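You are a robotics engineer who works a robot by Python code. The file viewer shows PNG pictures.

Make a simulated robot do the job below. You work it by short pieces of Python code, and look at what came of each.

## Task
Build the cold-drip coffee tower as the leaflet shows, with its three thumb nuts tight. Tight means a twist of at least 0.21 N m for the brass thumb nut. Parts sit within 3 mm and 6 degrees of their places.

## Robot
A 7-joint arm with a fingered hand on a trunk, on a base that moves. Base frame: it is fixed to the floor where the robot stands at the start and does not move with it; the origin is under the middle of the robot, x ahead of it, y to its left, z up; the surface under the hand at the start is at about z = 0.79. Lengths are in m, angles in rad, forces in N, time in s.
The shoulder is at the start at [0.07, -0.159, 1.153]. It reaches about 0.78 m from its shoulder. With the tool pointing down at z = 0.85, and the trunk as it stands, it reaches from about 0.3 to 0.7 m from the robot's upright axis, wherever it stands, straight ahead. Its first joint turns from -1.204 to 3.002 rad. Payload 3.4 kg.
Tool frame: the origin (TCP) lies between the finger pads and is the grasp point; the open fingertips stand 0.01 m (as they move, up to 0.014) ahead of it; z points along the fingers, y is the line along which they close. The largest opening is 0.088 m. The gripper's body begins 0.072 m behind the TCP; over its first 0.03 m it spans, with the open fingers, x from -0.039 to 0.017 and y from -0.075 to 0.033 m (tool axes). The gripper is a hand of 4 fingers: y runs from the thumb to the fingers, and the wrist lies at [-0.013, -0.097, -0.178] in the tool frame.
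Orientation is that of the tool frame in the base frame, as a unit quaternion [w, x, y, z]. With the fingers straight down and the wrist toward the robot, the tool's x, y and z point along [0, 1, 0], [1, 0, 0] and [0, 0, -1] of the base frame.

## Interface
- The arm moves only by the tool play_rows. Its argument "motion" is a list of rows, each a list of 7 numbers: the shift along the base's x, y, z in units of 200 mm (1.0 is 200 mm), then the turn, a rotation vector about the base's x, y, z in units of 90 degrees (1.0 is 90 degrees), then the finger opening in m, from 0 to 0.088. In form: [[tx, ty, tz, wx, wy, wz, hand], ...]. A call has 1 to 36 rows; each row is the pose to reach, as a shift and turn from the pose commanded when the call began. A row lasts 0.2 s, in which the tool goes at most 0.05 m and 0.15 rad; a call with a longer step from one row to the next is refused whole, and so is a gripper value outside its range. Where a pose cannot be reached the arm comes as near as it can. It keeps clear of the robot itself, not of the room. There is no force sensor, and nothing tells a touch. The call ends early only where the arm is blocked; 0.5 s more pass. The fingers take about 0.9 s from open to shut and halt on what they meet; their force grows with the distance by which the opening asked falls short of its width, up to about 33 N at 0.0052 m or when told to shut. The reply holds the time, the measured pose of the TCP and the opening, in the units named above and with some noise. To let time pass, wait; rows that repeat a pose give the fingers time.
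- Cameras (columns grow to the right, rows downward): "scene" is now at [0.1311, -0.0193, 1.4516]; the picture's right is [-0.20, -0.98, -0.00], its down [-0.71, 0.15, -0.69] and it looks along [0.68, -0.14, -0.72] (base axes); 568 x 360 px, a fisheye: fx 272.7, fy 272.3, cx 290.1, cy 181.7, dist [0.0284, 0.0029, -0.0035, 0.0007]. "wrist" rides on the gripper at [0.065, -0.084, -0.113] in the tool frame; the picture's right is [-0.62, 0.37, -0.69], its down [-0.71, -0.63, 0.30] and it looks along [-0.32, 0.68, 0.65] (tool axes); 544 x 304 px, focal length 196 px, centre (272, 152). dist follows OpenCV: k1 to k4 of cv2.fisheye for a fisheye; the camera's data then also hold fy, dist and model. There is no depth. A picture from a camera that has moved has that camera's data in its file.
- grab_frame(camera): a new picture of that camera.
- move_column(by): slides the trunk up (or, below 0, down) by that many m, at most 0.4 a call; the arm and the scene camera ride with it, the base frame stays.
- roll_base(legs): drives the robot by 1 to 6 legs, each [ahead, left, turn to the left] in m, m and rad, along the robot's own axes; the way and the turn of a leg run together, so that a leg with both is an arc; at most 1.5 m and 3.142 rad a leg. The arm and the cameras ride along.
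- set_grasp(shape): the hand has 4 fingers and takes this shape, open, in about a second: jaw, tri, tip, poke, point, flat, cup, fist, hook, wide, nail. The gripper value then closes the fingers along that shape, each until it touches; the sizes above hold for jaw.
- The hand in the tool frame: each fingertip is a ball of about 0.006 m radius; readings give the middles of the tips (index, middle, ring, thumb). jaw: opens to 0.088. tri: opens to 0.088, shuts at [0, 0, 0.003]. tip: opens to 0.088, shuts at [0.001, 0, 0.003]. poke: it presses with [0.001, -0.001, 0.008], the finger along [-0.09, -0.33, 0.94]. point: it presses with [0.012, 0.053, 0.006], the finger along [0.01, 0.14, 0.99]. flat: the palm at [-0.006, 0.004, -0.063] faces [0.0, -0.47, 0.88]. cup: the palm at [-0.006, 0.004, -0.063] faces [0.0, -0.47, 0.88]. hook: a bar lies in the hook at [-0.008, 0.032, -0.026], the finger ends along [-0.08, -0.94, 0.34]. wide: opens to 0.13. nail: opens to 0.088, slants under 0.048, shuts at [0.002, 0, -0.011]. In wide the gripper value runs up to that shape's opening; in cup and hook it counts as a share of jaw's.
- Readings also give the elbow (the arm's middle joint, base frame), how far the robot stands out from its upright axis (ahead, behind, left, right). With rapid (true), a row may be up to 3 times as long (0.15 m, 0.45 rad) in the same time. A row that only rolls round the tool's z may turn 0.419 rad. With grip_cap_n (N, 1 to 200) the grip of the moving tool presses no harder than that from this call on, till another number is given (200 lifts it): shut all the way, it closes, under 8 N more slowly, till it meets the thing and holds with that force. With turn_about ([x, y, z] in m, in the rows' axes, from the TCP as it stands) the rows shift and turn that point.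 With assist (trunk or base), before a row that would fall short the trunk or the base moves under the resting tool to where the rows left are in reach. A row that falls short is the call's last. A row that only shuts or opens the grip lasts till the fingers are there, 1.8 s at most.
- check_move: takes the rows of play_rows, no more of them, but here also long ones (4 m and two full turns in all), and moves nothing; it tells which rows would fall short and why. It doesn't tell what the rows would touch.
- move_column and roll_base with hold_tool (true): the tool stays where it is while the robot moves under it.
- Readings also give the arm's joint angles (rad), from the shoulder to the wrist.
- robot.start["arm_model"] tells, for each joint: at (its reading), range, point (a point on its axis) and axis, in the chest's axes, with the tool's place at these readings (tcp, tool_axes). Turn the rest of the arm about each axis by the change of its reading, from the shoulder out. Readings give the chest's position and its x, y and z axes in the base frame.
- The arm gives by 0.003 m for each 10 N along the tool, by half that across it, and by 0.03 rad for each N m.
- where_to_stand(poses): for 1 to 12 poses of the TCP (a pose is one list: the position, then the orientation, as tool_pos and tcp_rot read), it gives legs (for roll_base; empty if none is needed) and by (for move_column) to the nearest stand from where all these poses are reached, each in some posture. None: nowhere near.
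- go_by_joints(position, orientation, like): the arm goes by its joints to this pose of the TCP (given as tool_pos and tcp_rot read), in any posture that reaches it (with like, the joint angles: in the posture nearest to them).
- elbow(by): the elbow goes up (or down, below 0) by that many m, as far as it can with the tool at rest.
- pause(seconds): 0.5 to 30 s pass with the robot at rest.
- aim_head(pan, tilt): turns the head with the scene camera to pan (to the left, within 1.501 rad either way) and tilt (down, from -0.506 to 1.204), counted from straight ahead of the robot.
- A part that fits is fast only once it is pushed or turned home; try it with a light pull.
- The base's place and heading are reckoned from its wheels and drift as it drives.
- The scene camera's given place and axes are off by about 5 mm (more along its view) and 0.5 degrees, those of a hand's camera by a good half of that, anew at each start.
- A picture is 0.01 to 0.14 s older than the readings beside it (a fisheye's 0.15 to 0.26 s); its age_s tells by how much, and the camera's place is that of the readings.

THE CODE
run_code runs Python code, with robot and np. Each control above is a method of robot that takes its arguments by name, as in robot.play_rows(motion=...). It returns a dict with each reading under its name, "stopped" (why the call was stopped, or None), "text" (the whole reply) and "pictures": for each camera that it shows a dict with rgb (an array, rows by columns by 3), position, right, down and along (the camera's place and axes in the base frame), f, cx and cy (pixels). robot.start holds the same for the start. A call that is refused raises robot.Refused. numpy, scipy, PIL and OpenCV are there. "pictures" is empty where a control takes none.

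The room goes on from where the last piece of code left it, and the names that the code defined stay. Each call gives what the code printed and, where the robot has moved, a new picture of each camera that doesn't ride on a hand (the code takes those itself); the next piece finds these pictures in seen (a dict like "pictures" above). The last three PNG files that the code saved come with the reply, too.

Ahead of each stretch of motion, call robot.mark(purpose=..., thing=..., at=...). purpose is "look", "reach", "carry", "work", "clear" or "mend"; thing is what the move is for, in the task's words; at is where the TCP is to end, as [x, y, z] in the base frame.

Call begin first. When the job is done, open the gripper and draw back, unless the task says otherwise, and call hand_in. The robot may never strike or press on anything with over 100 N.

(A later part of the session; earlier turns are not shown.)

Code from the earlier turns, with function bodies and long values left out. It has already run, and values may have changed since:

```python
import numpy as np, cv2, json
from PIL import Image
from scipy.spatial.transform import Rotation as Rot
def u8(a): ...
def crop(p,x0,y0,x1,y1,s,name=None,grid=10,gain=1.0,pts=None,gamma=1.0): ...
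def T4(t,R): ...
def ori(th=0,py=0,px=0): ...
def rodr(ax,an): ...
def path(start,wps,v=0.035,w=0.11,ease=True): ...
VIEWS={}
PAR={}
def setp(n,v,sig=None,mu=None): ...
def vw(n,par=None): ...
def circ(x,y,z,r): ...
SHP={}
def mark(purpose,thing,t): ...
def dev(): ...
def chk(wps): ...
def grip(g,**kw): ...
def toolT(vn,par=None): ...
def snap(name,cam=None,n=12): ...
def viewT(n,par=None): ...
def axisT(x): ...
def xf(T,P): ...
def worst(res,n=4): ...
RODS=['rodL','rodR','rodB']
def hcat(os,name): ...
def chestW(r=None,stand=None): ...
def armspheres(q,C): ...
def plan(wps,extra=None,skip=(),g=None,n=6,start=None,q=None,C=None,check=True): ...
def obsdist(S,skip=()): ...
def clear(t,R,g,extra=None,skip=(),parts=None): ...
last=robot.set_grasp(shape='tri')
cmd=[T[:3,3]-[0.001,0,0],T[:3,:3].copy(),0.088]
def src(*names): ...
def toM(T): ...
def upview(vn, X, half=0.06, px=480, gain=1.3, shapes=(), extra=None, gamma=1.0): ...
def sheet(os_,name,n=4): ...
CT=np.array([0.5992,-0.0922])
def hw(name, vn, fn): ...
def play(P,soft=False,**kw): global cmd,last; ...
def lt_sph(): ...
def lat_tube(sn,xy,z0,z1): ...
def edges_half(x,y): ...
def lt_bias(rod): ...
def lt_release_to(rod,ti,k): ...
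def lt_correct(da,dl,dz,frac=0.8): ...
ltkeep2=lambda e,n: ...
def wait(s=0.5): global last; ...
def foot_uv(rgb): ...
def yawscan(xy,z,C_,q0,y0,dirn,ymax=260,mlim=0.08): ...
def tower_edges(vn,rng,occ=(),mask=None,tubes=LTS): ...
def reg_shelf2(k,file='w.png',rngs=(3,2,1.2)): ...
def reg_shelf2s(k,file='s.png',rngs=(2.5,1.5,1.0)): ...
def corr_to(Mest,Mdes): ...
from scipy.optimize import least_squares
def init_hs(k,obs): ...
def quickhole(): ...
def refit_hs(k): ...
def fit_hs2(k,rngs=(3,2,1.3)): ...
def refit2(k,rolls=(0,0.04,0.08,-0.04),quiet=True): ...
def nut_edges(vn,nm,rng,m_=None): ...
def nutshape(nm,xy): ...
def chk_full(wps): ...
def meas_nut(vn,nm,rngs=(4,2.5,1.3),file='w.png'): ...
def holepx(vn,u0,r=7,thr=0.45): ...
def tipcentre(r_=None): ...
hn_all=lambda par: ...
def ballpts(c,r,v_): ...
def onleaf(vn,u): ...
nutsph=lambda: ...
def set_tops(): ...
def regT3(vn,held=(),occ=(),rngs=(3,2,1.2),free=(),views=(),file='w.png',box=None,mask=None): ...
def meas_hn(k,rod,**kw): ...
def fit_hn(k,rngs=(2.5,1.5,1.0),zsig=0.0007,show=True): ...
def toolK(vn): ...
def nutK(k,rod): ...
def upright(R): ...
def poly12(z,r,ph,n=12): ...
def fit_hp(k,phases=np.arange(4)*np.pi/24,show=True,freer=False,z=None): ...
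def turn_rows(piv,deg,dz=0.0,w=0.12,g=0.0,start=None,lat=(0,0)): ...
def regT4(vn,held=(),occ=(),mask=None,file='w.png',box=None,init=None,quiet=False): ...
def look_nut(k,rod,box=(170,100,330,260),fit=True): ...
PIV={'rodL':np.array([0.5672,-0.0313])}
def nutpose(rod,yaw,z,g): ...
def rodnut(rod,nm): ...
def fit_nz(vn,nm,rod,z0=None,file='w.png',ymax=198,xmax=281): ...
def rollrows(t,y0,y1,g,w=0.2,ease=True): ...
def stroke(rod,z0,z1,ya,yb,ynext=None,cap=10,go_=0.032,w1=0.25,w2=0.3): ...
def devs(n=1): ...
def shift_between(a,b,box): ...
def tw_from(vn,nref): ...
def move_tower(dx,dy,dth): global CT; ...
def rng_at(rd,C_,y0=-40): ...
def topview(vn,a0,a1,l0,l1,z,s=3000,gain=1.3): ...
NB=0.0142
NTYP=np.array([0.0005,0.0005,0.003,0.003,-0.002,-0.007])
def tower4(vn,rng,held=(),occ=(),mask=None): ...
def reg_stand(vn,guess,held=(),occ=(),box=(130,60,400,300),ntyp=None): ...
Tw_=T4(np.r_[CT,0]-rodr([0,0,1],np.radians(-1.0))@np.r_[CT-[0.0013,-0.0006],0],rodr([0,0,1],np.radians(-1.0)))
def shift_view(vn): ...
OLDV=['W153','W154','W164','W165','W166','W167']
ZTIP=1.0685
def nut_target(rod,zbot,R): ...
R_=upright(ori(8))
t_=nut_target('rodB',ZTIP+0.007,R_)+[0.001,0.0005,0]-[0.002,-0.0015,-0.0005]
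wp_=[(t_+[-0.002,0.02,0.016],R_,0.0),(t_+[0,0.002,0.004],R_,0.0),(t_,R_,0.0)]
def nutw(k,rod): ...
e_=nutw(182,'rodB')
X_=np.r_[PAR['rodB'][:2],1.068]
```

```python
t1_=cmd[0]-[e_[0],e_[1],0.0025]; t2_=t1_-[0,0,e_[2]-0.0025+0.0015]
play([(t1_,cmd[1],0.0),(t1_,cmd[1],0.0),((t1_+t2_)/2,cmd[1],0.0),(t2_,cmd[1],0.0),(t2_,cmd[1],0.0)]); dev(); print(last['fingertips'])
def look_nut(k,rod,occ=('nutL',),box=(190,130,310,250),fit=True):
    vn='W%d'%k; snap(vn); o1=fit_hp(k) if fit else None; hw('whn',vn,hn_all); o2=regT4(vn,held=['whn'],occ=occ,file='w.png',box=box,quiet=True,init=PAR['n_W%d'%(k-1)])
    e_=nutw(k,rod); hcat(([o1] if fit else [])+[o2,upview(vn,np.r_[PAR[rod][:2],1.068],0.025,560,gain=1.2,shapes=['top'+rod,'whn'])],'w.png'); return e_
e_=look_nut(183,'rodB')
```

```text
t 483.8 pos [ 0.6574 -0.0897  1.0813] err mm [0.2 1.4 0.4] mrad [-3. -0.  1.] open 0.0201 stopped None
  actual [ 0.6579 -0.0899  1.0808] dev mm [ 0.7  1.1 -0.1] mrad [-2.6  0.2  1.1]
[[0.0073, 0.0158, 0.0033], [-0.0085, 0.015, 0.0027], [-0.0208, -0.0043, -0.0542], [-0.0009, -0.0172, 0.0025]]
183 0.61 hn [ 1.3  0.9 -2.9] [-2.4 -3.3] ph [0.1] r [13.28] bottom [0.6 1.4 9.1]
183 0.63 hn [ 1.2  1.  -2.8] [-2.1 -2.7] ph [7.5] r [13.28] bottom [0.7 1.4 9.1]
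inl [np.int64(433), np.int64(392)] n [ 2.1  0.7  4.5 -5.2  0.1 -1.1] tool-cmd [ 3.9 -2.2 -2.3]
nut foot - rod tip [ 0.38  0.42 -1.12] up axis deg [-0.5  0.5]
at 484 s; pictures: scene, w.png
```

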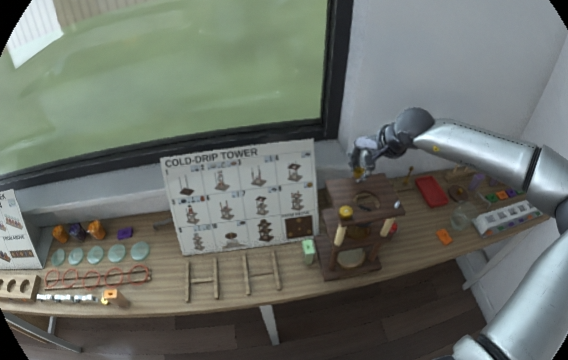

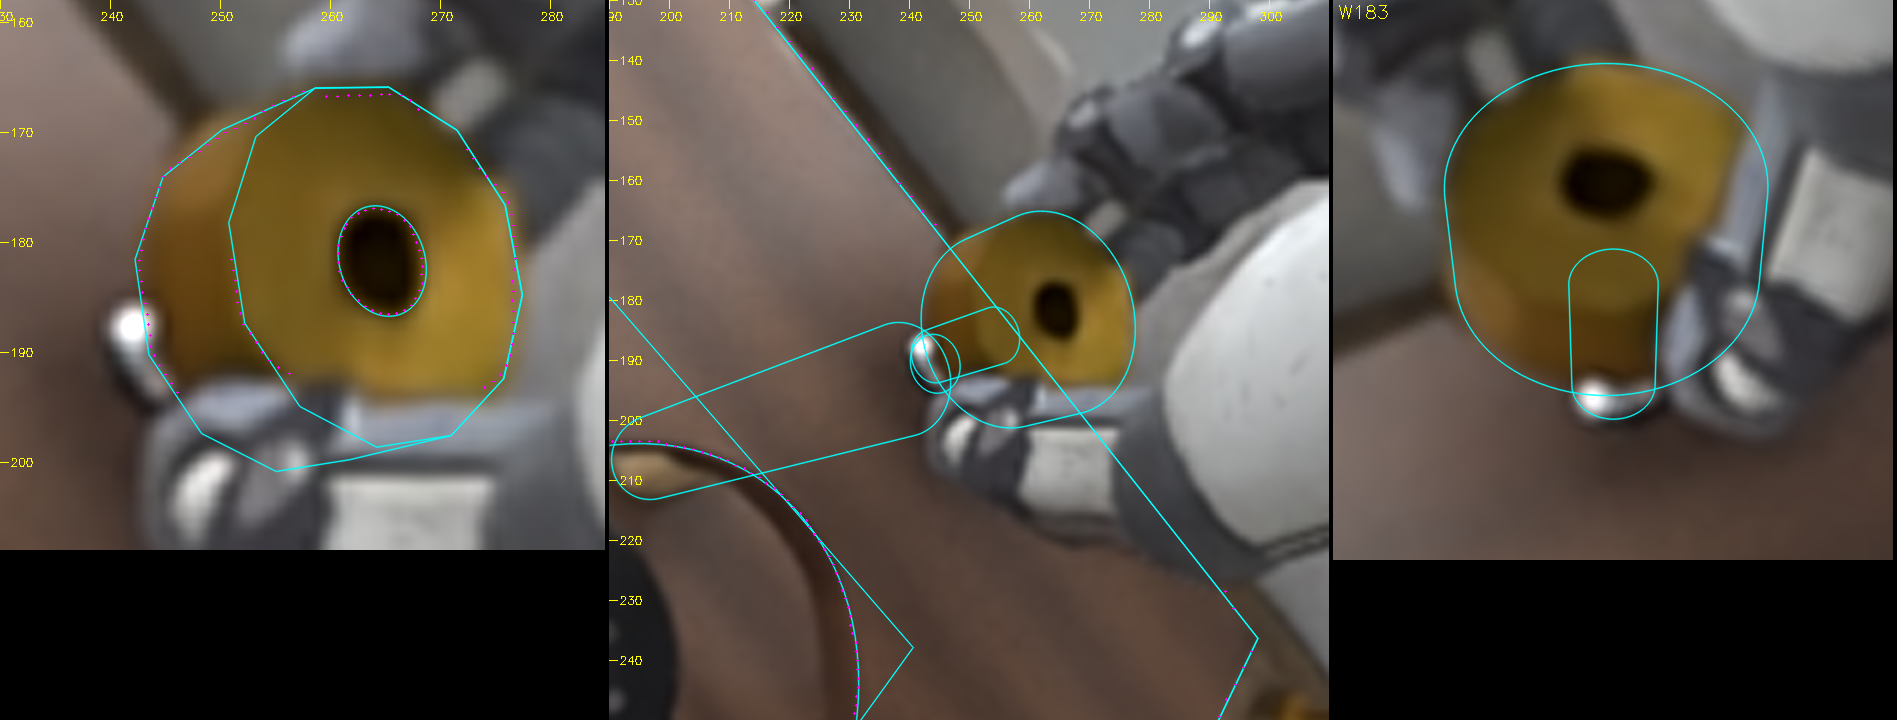

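```python
piv_=cmd[0]+cmd[1]@xf(axisT(PAR['hn']),[0,0,NB]); print(piv_)
P_=turn_rows(piv_,-50,dz=-0.0025,w=0.15,lat=(-0.0003,-0.0003)); mark('work','second brass thumb nut',P_[-1][0])
play(P_); dev(); print(last['fingertips'],last['joint angles'])
e_=look_nut(184,'rodB')
```

```text
[ 0.65822283 -0.08980859  1.06964708]
t 485.5 pos [ 0.657  -0.0895  1.0795] err mm [0.6 0.6 1.1] mrad [-1.  5.  1.] open 0.0191 stopped None
  actual [ 0.6565 -0.0897  1.0788] dev mm [0.1 0.4 0.4] mrad [-0.4  5.7  1.3]
[[0.0086, 0.0168, 0.0027], [-0.0085, 0.015, 0.0027], [-0.0208, -0.0043, -0.0542], [-0.001, -0.0153, 0.0026]] [2.63, 0.611, 0.288, 1.873, 1.587, 0.892, -1.464]
184 0.62 hn [ 1.9  0.9 -2.9] [-1.1 -7.1] ph [15.9] r [13.28] bottom [0.4 1.1 9. ]
184 0.62 hn [ 1.8  0.9 -2.9] [-2.4 -6.3] ph [22.2] r [13.28] bottom [0.5 1.4 9. ]
inl [np.int64(318), np.int64(219)] n [-2.5 -3.   4.3 -2.9 13.9 -5.5] tool-cmd [ 3.7 -2.1 -1.9]
nut foot - rod tip [-0.65  0.14 -3.23] up axis deg [3.9 3.4]
at 485 s; pictures: scene, w.png
```

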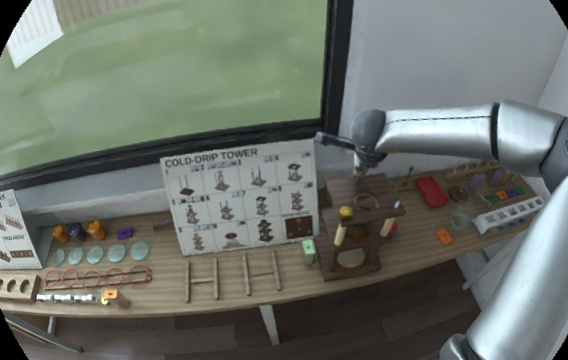

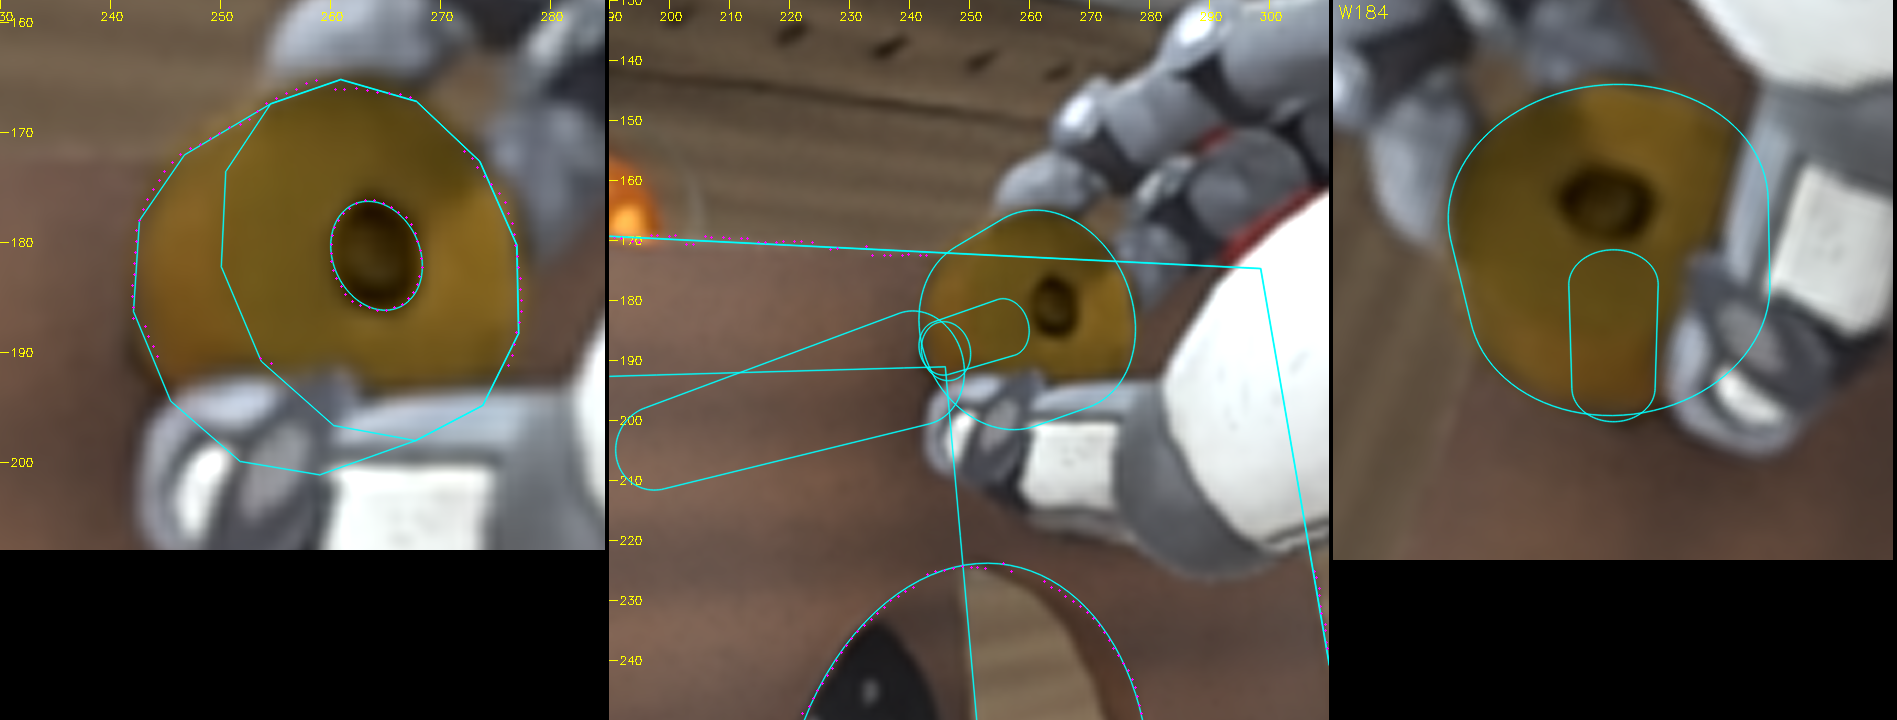

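```python
piv_=cmd[0]+cmd[1]@xf(axisT(PAR['hn']),[0,0,NB]); print(piv_)
P_=turn_rows(piv_,-70,dz=-0.005,w=0.15); print(chk(P_[::2]+[P_[-1]]))
play(P_); dev(); print(last['fingertips'],last['joint angles'])
e_=look_nut(185,'rodB')
```

```text
[ 0.65743008 -0.09011733  1.06720496]
every row is in reach
t 487.8 pos [ 0.6573 -0.0876  1.0753] err mm [0.2 1.5 1.9] mrad [ 7. -0.  1.] open 0.0205 stopped None
  actual [ 0.6572 -0.0874  1.0738] dev mm [0.1 1.7 0.3] mrad [ 5.2 -0.8  1.7]
[[0.0074, 0.016, 0.0043], [-0.0085, 0.015, 0.0027], [-0.0208, -0.0043, -0.0542], [0.0002, -0.0169, 0.0024]] [2.332, 0.305, 0.356, 1.388, 2.124, 1.48, -0.702]
185 0.7 hn [ 2.1  1.1 -2.9] [-2.7 -5.5] ph [5.4] r [13.28] bottom [0.9 1.7 9.1]
185 0.74 hn [ 2.1  1.  -2.8] [-2.8 -6.2] ph [18.] r [13.28] bottom [0.8 1.6 9.1]
inl [np.int64(269), np.int64(175)] n [ 0.1 -0.4  3.1  9.7 -5.3 14.1] tool-cmd [ 0.  -1.6 -2.1]
nut foot - rod tip [-3.75 -0.05 -8.41] up axis deg [1.9 0.3]
at 488 s; pictures: scene, w.png
```

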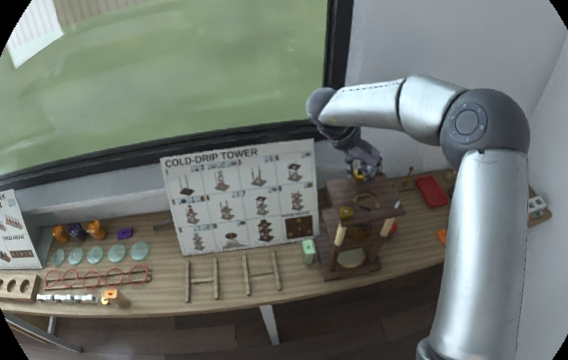

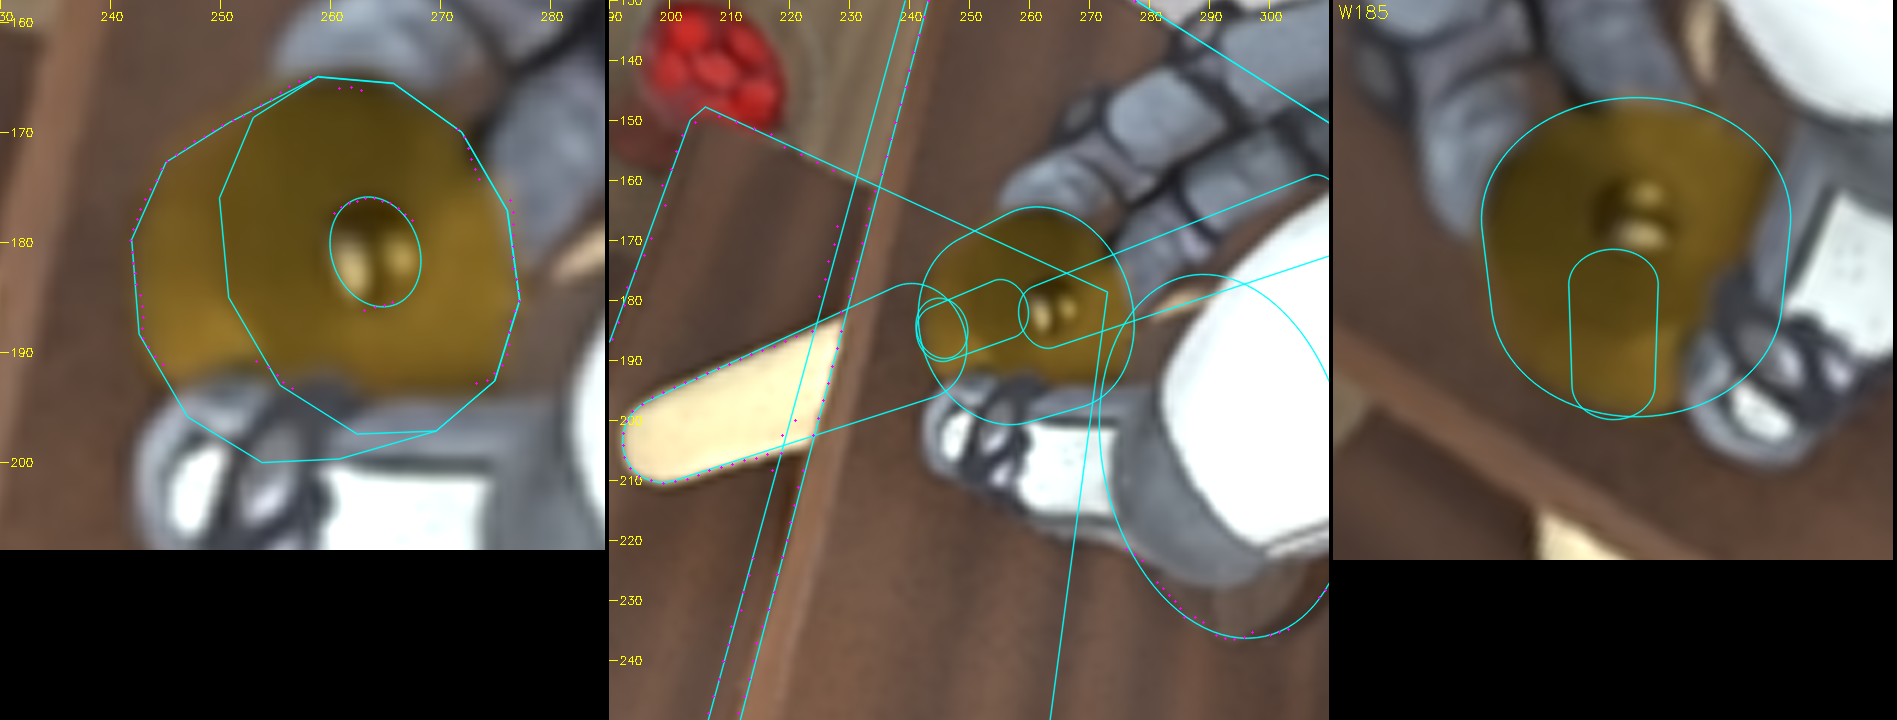

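```python
PIV['rodB']=np.array([0.6581,-0.0903])
tB_=np.r_[PIV['rodB'],1.07]
print(chk_full([(tB_,ori(y_),0.032) for y_ in range(-115,-200,-8)])[:300])
print(chk_full([(tB_,ori(y_),0.032) for y_ in range(-105,50,10)])[:300])
q0_=np.array(last['joint angles']); a_=yawscan(PIV['rodB'],1.07,chestW(),q0_,-112,-1,mlim=0.02); print([(y,q.round(2).tolist()) for y,q in a_[::2]])
a_=yawscan(PIV['rodB'],1.07,chestW(),q0_,-112,1,mlim=0.02); print(a_[-1])
Ci=chestW()
for y_,q_ in yawscan(PIV['rodB'],1.07,chestW(),q0_,-112,-1,mlim=0.02)[::2]:
    r_=clear(tB_,ori(y_),0.032,skip=('rodB',)); r_.update({('arm',o):v for o,v in obsdist(armspheres(q_,Ci),('rodB',)).items()}); print(y_,worst(r_,3))
```

```text
would fall short: row 10, 11 (row 10: joint 5, 6 at its end (1 is at the shoulder); short by 0.002 m and 0.07 rad; no clear posture reaches the last pose from here; it does with the base 0.1 m ahead and 0.0 to the left; it does with the tool turned by [-0.14, -0.209, 0.0] rad about the base axes; wi
would fall short: row 14, 15, 16 (row 14: joint 7 at its end (1 is at the shoulder); short by 0.0 m and 0.052 rad; another posture of the arm reaches the last pose; with assist the robot looks for a place from which the rows are in reach)
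fingertips at the last pose, as now bent (base frame): [[0.61
[(-112, [2.28, 0.29, 0.35, 1.32, 2.14, 1.53, -0.76]), (-124, [2.22, 0.27, 0.35, 1.19, 2.24, 1.63, -0.65]), (-136, [2.15, 0.26, 0.35, 1.05, 2.34, 1.73, -0.55]), (-148, [2.09, 0.25, 0.34, 0.91, 2.43, 1.83, -0.43]), (-160, [2.02, 0.25, 0.34, 0.78, 2.53, 1.92, -0.3])]
(14, array([ 2.6198188 ,  0.9981113 ,  0.35445172,  1.82665546,  1.8021989 ,
        0.61072734, -2.81550623]))
-112 [('thumb/shelfB', 9.0), ('fing/shelfB', 9.0), ('fing/ltrodB', 21.1)]
-124 [('thumb/shelfB', 9.0), ('fing/shelfB', 9.0), ('fing/ltrodB', 21.2)]
-136 [('thumb/shelfB', 9.0), ('fing/shelfB', 9.0), ('fing/ltrodB', 21.4)]
-148 [('fing/shelfB', 9.0), ('thumb/shelfB', 9.2), ('thumb/ltrodB', 21.5)]
-160 [('fing/shelfB', 9.0), ('thumb/shelfB', 9.7), ('thumb/ltrodB', 21.3)]
at 488 s; pictures: scene
```

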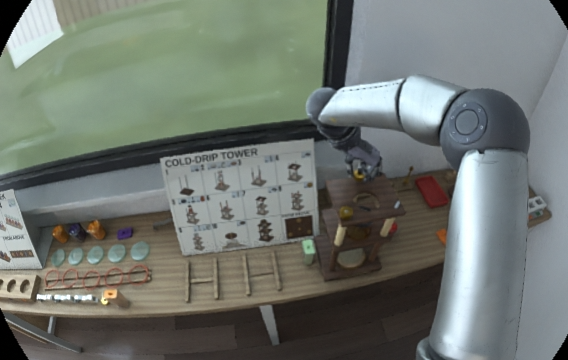

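```python
piv_=cmd[0]+cmd[1]@xf(axisT(PAR['hn']),[0,0,NB])
P_=turn_rows(piv_,-45,dz=-0.002,w=0.15,lat=(0,-0.0003)); play(P_); dev(); print([last['fingertips'][i] for i in (0,1,3)],last['joint angles'])
z_=1.0695; tB_=np.r_[PIV['rodB'],z_]
st_=(cmd[0],cmd[1],0.032)
play([st_]+path(st_,[(tB_,ori(-130),0.032)],0.01,0.14)+rollrows(tB_,-130,12,0.032,0.3)); dev(); print(last['joint angles'])
rodnut('rodB','nB'); snap('W186'); regT4('W186',held=['nB'],occ=['nutL'],quiet=True,file=None,init=PAR['n_W183']); o1=fit_nz('W186','nB','rodB')
hcat([o1,upview('W186',np.r_[PAR['rodB'][:2],1.063],0.024,480,gain=1.1)],'w.png')
T_=toolT('W186'); print('rod in tool',(xf(np.linalg.inv(T_),np.r_[PAR['rodB'][:2],T_[2,3]])*1000).round(1))
```

```text
t 489.5 pos [ 0.6574 -0.0883  1.0719] err mm [-1.1  1.1  0.5] mrad [ 7.  3. -3.] open 0.0195 stopped None
  actual [ 0.6581 -0.0876  1.0719] dev mm [-0.4  1.8  0.5] mrad [ 4.8  2.1 -3. ]
[[0.0072, 0.0165, 0.0027], [-0.0085, 0.015, 0.0027], [-0.002, -0.0169, 0.0027]] [2.086, 0.26, 0.358, 0.895, 2.475, 1.843, -0.262]
t 494.0 pos [ 0.6578 -0.0895  1.0709] err mm [-0.3  0.8  1.4] mrad [ 1. -7.  4.] open 0.0306 stopped None
  actual [ 0.6581 -0.0895  1.0704] dev mm [-0.   0.8  0.9] mrad [ 1.6 -5.7  3.4]
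[2.632, 0.981, 0.346, 1.841, 1.765, 0.607, -2.738]
inl [np.int64(432), np.int64(423)] n [ 1.2  1.4  4.1 -5.8  2.6 -0.4] tool-cmd [ 2.7 -2.7 -1.2]
nut bottom z 1.0595  gap to shelf 8.1 mm
rod in tool [0.3 1.  0. ]
at 494 s; pictures: scene, w.png
```

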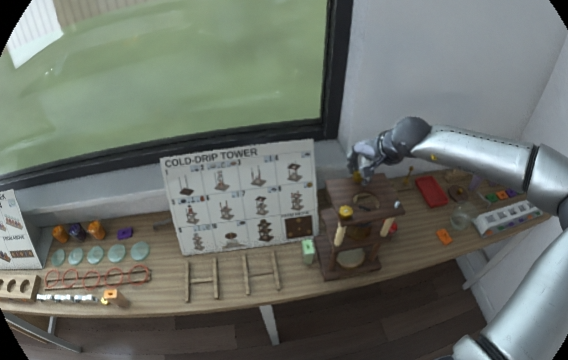

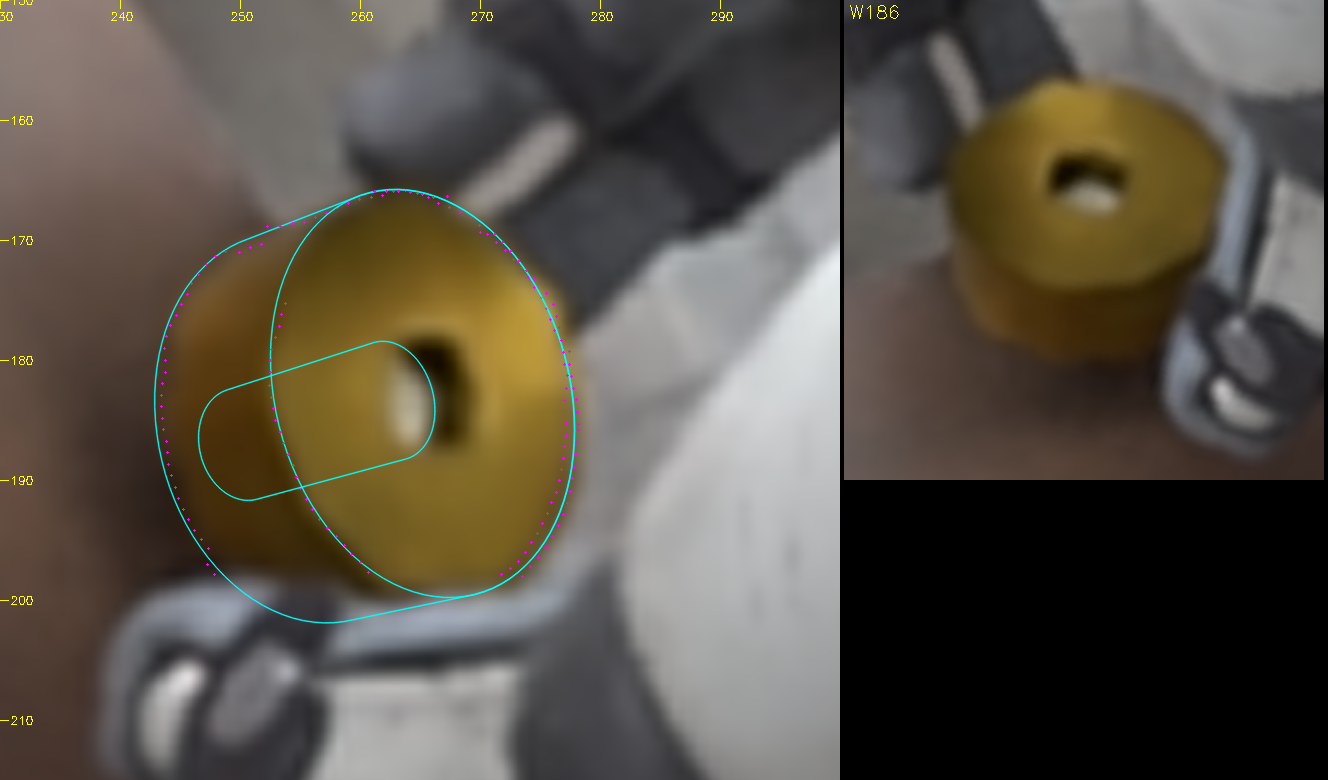

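```python
PIV['rodB']=np.array([0.6582,-0.0903])
for i_ in range(7):
    z1_=z_-0.0007; stroke('rodB',z_,z1_,12,-160,w1=0.3,w2=0.34); z_=z1_
dev(); snap('W187'); regT4('W187',held=['nB'],occ=['nutL'],quiet=True,file=None,init=PAR['n_W186']); o1=fit_nz('W187','nB','rodB'); print(z_)
hcat([o1,upview('W187',np.r_[PAR['rodB'][:2],1.063],0.024,480,gain=1.1)],'w.png')
T_=toolT('W187'); print('rod in tool',(xf(np.linalg.inv(T_),np.r_[PAR['rodB'][:2],T_[2,3]])*1000).round(1))
```

```text
t 500.8 pos [ 0.6584 -0.0883  1.07  ] err mm [0.2 2.  1.2] mrad [ 1. -3.  1.] open 0.0322 stopped None
    [2.625, 0.983, 0.356, 1.843, 1.752, 0.614, -2.724]
t 507.4 pos [ 0.6583 -0.0882  1.0696] err mm [0.1 2.1 1.5] mrad [-4.  0. -2.] open 0.0321 stopped None
    [2.625, 0.974, 0.347, 1.841, 1.758, 0.607, -2.724]
t 514.1 pos [ 0.6581 -0.0897  1.0681] err mm [-0.1  0.6  0.7] mrad [-1. -2.  1.] open 0.0315 stopped None
    [2.628, 0.967, 0.328, 1.841, 1.768, 0.59, -2.735]
t 520.9 pos [ 0.6579 -0.0893  1.0677] err mm [-0.3  1.   1. ] mrad [0. 0. 1.] open 0.0314 stopped None
    [2.613, 0.984, 0.358, 1.838, 1.754, 0.611, -2.731]
t 527.7 pos [ 0.6578 -0.0888  1.0673] err mm [-0.4  1.5  1.3] mrad [-1.  3.  4.] open 0.0317 stopped None
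    [2.62, 0.972, 0.344, 1.84, 1.766, 0.599, -2.733]
t 534.3 pos [ 0.6585 -0.0884  1.0677] err mm [0.3 1.9 2.4] mrad [-1. -6. -2.] open 0.0304 stopped None
    [2.632, 0.958, 0.321, 1.847, 1.763, 0.578, -2.719]
t 540.9 pos [ 0.6585 -0.0889  1.0647] err mm [0.3 1.4 0.1] mrad [-1. -2. -2.] open 0.0319 stopped None
    [2.616, 0.97, 0.34, 1.841, 1.752, 0.59, -2.719]
  actual [ 0.6589 -0.0886  1.0652] dev mm [0.7 1.7 0.6] mrad [-0.2 -1.2 -1.3]
inl [np.int64(410), np.int64(403)] n [ 1.2  1.6  4.1 -4.9  1.4  0.4] tool-cmd [ 3.2 -1.7 -1.7]
nut bottom z 1.0556  gap to shelf 4.3 mm
1.0646000000000004
rod in tool [-0.6  0.2  0. ]
at 541 s; pictures: scene, w.png
```

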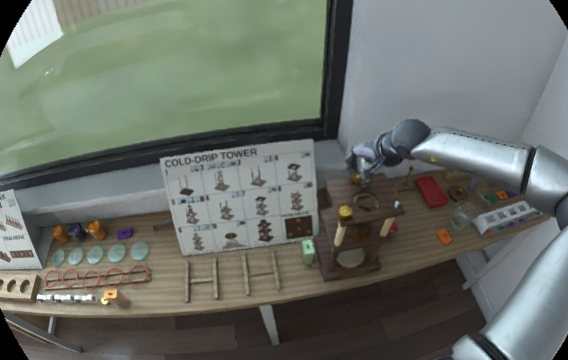

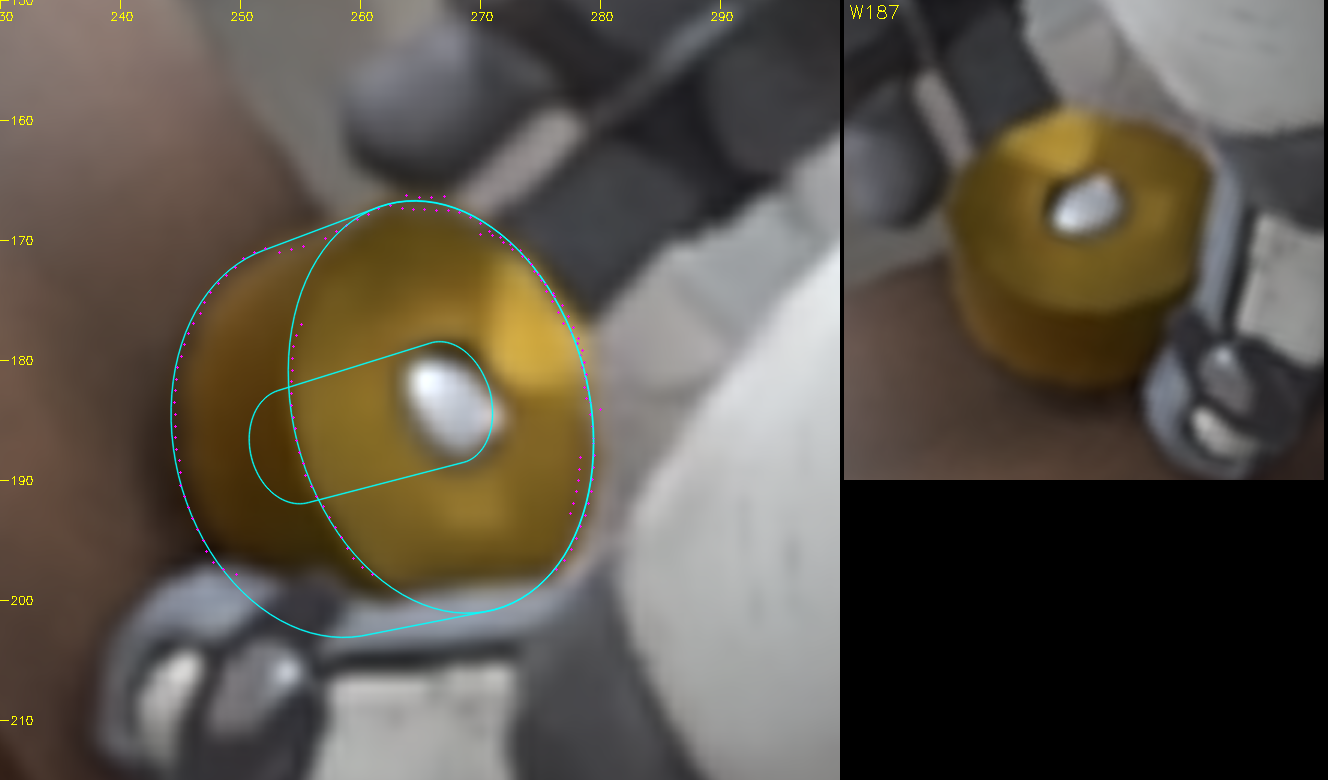

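```python
def half_turn(rod,z0,ya,yb,cap=10,w=0.28,shut=True):
    t0=np.r_[PIV[rod],z0]; play(([(t0,ori(ya),0.0)] if shut else [])+rollrows(t0,ya,yb,0.0,w),grip_cap_n=cap); T=dev(); F=np.array(last['fingertips'])[[0,1,3]]
    tw=((F[0,0]+F[1,0])/2-F[2,0])*1000; yaw=Rot.from_matrix(T[:3,:3]@cmd[1].T).as_rotvec()[2]*1000; print('   twist of fingers %.1f mm, arm %.1f mrad'%(tw,yaw),F.tolist()); return tw,yaw
def wind_back(rod,z0,z1,yb,ya,go_=0.032):
    t0=np.r_[PIV[rod],z0]; P=[(t0,ori(yb),go_)]+rollrows(t0,yb,ya,go_,0.34); P[-1]=(np.r_[PIV[rod],z1],P[-1][1],go_); play(P)
for i_ in range(3):
    tw_,yw_=half_turn('rodB',z_,12,-160)
    if tw_>3.5 or yw_>7: break
    wind_back('rodB',z_,z_-0.0005,-160,12); z_-=0.0005
print(i_,z_); snap('W188'); crop(vw('W188'),225,145,305,220,10,name='a.png',gain=1.5,grid=5);
```

```text
t 544.7 pos [ 0.6589 -0.089   1.0642] err mm [ 0.7  1.3 -0.4] mrad [-3.  4.  3.] open 0.0171 stopped None
  actual [ 0.659  -0.0877  1.0643] dev mm [ 0.8  2.6 -0.3] mrad [-3.7  1.9  2.4]
   twist of fingers 0.2 mm, arm 2.4 mrad [[0.0065, 0.0137, 0.002], [-0.0074, 0.0121, 0.0028], [-0.0007, -0.013, 0.0011]]
t 548.3 pos [ 0.6568 -0.0878  1.0657] err mm [-1.4  2.5  1.6] mrad [-2.  1.  4.] open 0.0331 stopped None
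t 551.9 pos [ 0.6578 -0.0888  1.0645] err mm [-0.4  1.5  0.4] mrad [10.  2.  6.] open 0.02 stopped None
  actual [ 0.6577 -0.0879  1.0647] dev mm [-0.5  2.4  0.6] mrad [7.5 1.8 4.8]
   twist of fingers 3.0 mm, arm 4.8 mrad [[0.0071, 0.0158, 0.0035], [-0.0068, 0.015, 0.0027], [-0.0028, -0.0156, 0.002]]
t 555.5 pos [ 0.6582 -0.0889  1.0645] err mm [0.  1.4 0.9] mrad [-5.  3.  2.] open 0.0329 stopped None
t 559.1 pos [ 0.6553 -0.0848  1.065 ] err mm [-2.9  5.5  1.4] mrad [ 1.  6. -1.] open 0.0089 stopped None
  actual [ 0.6554 -0.083   1.0652] dev mm [-2.8  7.3  1.6] mrad [-0.9  6.5 -1. ]
   twist of fingers 6.4 mm, arm -1.0 mrad [[0.0089, 0.0128, 0.0043], [-0.0076, 0.0061, 0.0014], [-0.0058, -0.007, 0.0003]]
2 1.0636000000000005
at 560 s; pictures: scene, a.png
```

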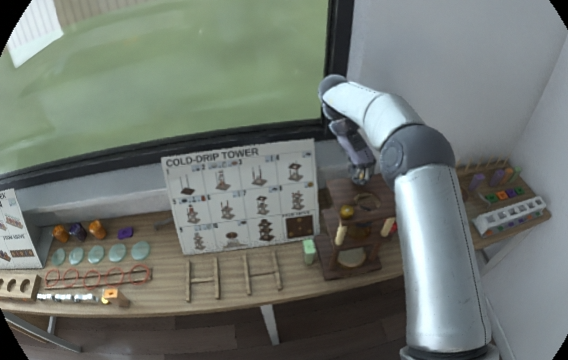

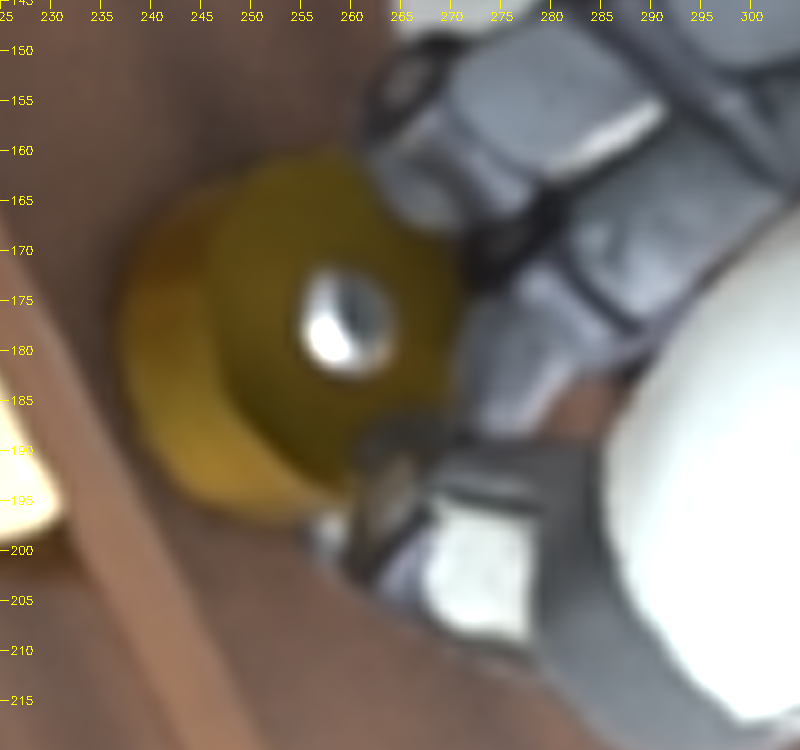

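```python
grip(0.036); dev(); print(last['joint angles'])
play(rollrows(np.r_[PIV['rodB'],z_],-160,0,0.036,0.3)); dev(); snap('W189'); snap('S189')
regT4('W189',held=['nB'],occ=['nutL'],quiet=True,file='a.png',init=PAR['n_W186'],box=(130,90,340,300)); o1=fit_nz('W189','nB','rodB')
hcat([o1,upview('W189',np.r_[PAR['rodB'][:2],1.063],0.024,480,gain=1.1)],'w.png')
T_=toolT('W189'); print('rod in tool',(xf(np.linalg.inv(T_),np.r_[PAR['rodB'][:2],T_[2,3]])*1000).round(1))
for nm,box in (('leaflet',(165,145,260,230)),('rests',(180,245,285,300)),('green',(300,236,318,265)),('towerfoot',(320,245,385,280)),('tubeR',(378,215,396,240)),('nutL',(335,203,356,245))): print(nm,shift_between('S181','S189',box))
```

```text
t 560.8 pos [ 0.6587 -0.088   1.0648] err mm [0.5 2.3 1.2] mrad [-2.  5. -0.] open 0.0361 stopped None
  actual [ 0.6587 -0.0881  1.0635] dev mm [ 0.5  2.2 -0.1] mrad [-2.6  5.3 -0.5]
[2.011, 0.215, 0.274, 0.757, 2.59, 1.909, -0.318]
t 563.6 pos [ 0.6579 -0.0884  1.065 ] err mm [-0.3  1.9  1.4] mrad [-3. -0.  3.] open 0.0355 stopped None
  actual [ 0.6585 -0.0893  1.0645] dev mm [0.3 1.  0.9] mrad [-0.7 -0.5  0.9]
inl [np.int64(389), np.int64(388)] n [ 0.7  1.1  3.3  1.9 -1.1 -4.4] tool-cmd [ 2.3 -1.1 -1.1]
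nut bottom z 1.0546  gap to shelf 3.3 mm
rod in tool [-1.1  1.2  0. ]
leaflet (array([-1.04,  0.06], dtype=float32), 0.994)
rests (array([-0.73,  0.08], dtype=float32), 0.972)
green (array([-0.65,  0.19], dtype=float32), 0.973)
towerfoot (array([-0.51, -0.46], dtype=float32), 0.942)
tubeR (array([-0.9 , -0.36], dtype=float32), 0.97)
nutL (array([-0.98, -0.54], dtype=float32), 0.973)
at 564 s; pictures: scene, a.png, w.png
```

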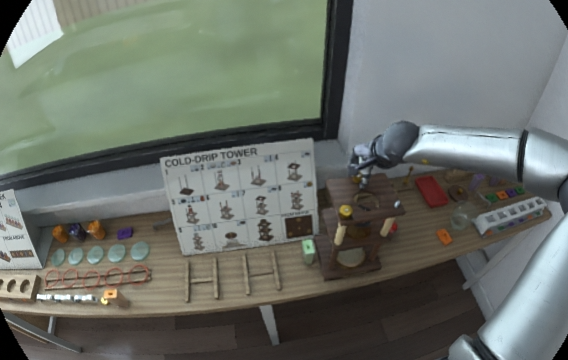

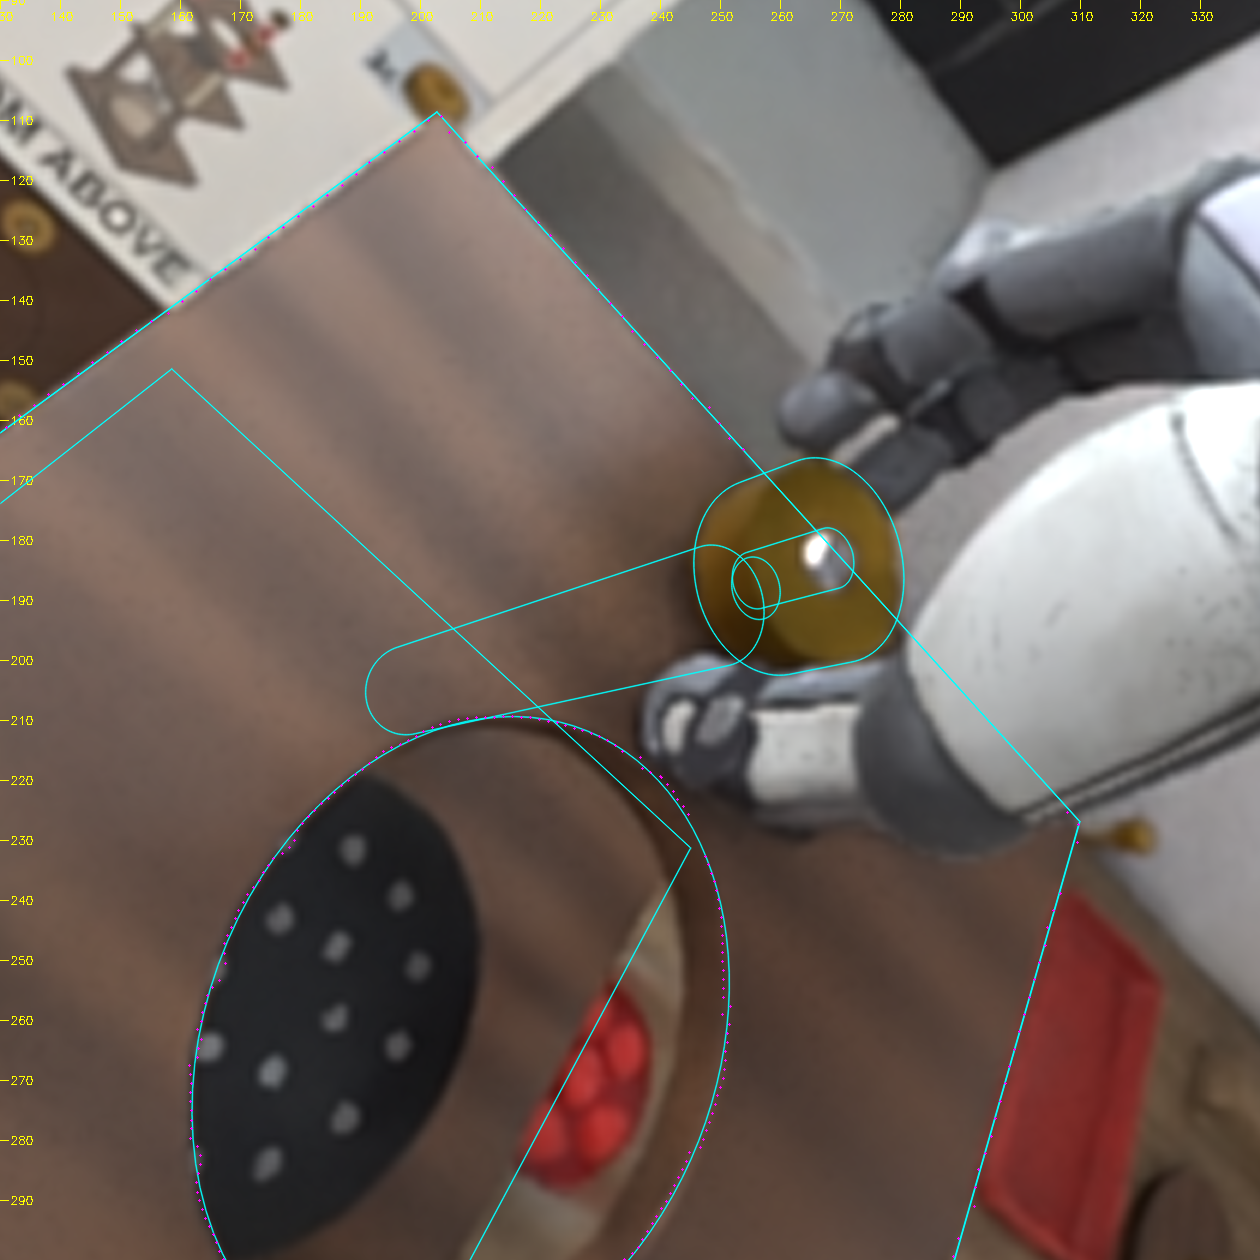

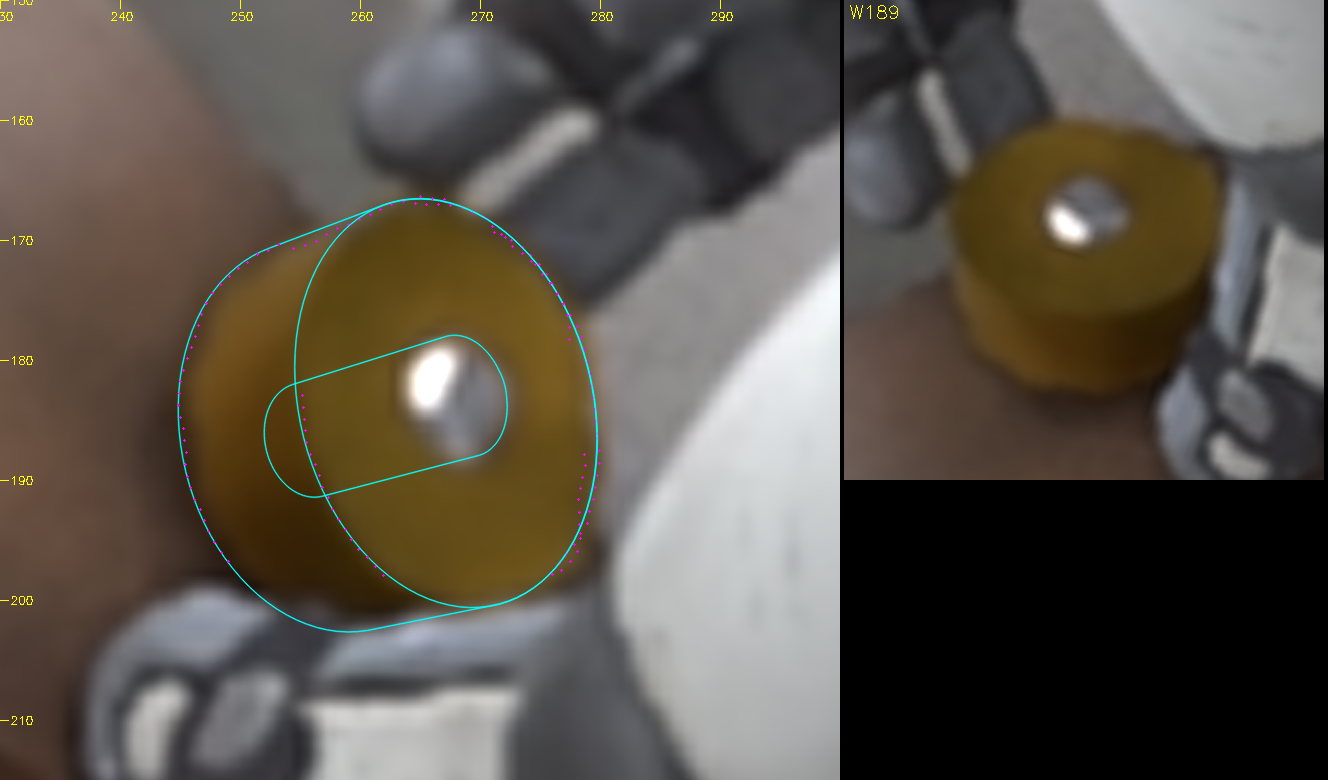

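```python
PIV['rodB']=PIV['rodB']+[0.0006,-0.0005]; t0_=np.r_[PIV['rodB'],1.0630]
play([(t0_,ori(0),0.036),(t0_,ori(0),0.0)],grip_cap_n=22); dev(); print([last['fingertips'][i] for i in (0,1,3)],tipcentre())
half_turn('rodB',1.0630,0,-42,cap=22,w=0.1,shut=False); snap('W190'); crop(vw('W190'),225,145,305,220,10,name='a.png',gain=1.5,grid=5);
```

```text
t 565.2 pos [ 0.6579 -0.0884  1.0649] err mm [-0.9  2.4  1.9] mrad [-1. -2.  1.] open 0.0146 stopped None
  actual [ 0.6583 -0.088   1.064 ] dev mm [-0.5  2.8  1. ] mrad [-0.2 -1.2  0.3]
[[0.0083, 0.0093, 0.0026], [-0.0074, 0.0125, 0.0031], [0.0006, -0.0118, 0.0019]] (array([-0.00157806,  0.00094981]), np.float64(0.012934517035368036))
t 567.6 pos [ 0.6632 -0.0897  1.0674] err mm [4.4 1.1 4.4] mrad [-3. -7.  4.] open 0.0032 stopped None
  actual [ 0.6633 -0.09    1.0675] dev mm [4.5 0.8 4.5] mrad [-4.6 -6.3  5.1]
   twist of fingers -0.5 mm, arm 5.1 mrad [[0.0095, 0.0011, 0.0021], [-0.0085, 0.0108, 0.0028], [0.001, 0.0169, -0.01]]
at 568 s; pictures: scene, a.png
```

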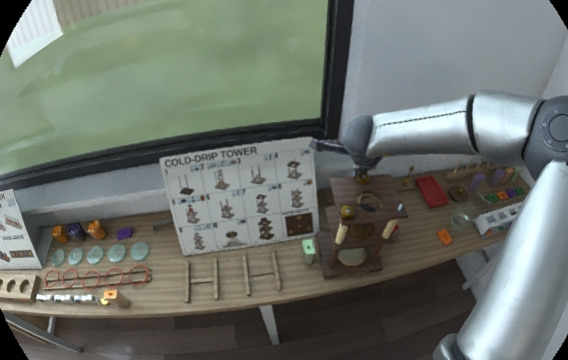

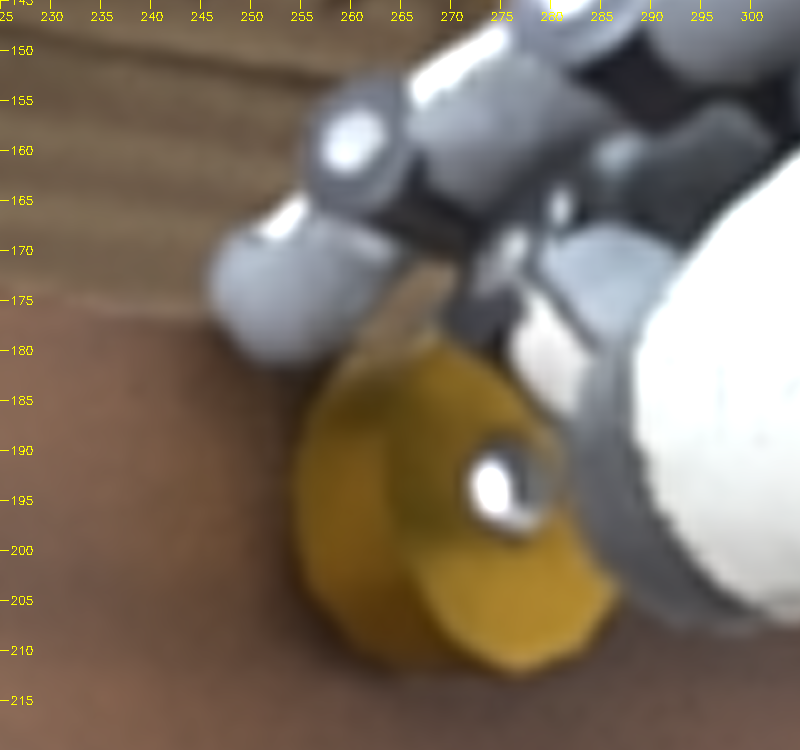

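```python
snap('S190'); hcat([crop(vw(v_),295,150,425,295,7,gain=1.6) for v_ in ('S189','S190')],'a.png')
for nm,box in (('leaflet',(165,145,260,230)),('rests',(180,245,285,300)),('green',(300,236,318,265)),('footL',(318,255,345,283)),('footR',(360,250,388,280)),('tubeR',(378,215,400,240)),('nutL',(335,203,358,225))):
    try: print(nm,shift_between('S189','S190',box))
    except Exception as e: print(nm,'fail')
Image.fromarray(u8(VIEWS['W190']['rgb']*1.2)).resize((1632,912),Image.BICUBIC).save('w.png'); print(last['text'])
```

```text
leaflet (array([ 0.12, -0.64], dtype=float32), 0.98)
rests (array([ 0.21, -0.05], dtype=float32), 0.943)
green (array([0.39, 0.01], dtype=float32), 0.94)
footL (array([ 0.31, -1.65], dtype=float32), 0.908)
footR (array([1.19, 0.08], dtype=float32), 0.952)
tubeR (array([1.84, 2.44], dtype=float32), 0.957)
nutL (array([ 0.93, -0.11], dtype=float32), 0.838)
time: 567.6
tool_pos: [0.6081, -0.3016, 1.0674]
tcp_rot: [0.003, 0.967, 0.255, 0.002]
opening: 0.0032
shape: tri
fingertips: [[0.0095, 0.0011, 0.0021], [-0.0085, 0.0108, 0.0028], [-0.0209, -0.0036, -0.0545], [0.001, 0.0169, -0.01]]
joint angles: [2.609, 0.485, 0.22, 1.864, 1.59, 0.822, -1.41]
elbow: [0.3033, -0.2265, 1.4102]
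joints allow a turn about the tool's z of: [2.443, -1.047]
trunk travel left (down, up): [-0.829, 0.011]
robot x, y, heading: [0.1798, 0.1107, -0.315]
stands out: [0.572, 0.256, 0.244, 0.354]
chest position: [0.1822, 0.1102, 1.2068]
chest axes: [[0.9501, -0.312, -0.0023], [0.312, 0.9501, 0.0006], [0.002, -0.0012, 1.0]]
head pan, tilt: [-0.206, 0.808]
at 568 s; pictures: a.png, w.png
```

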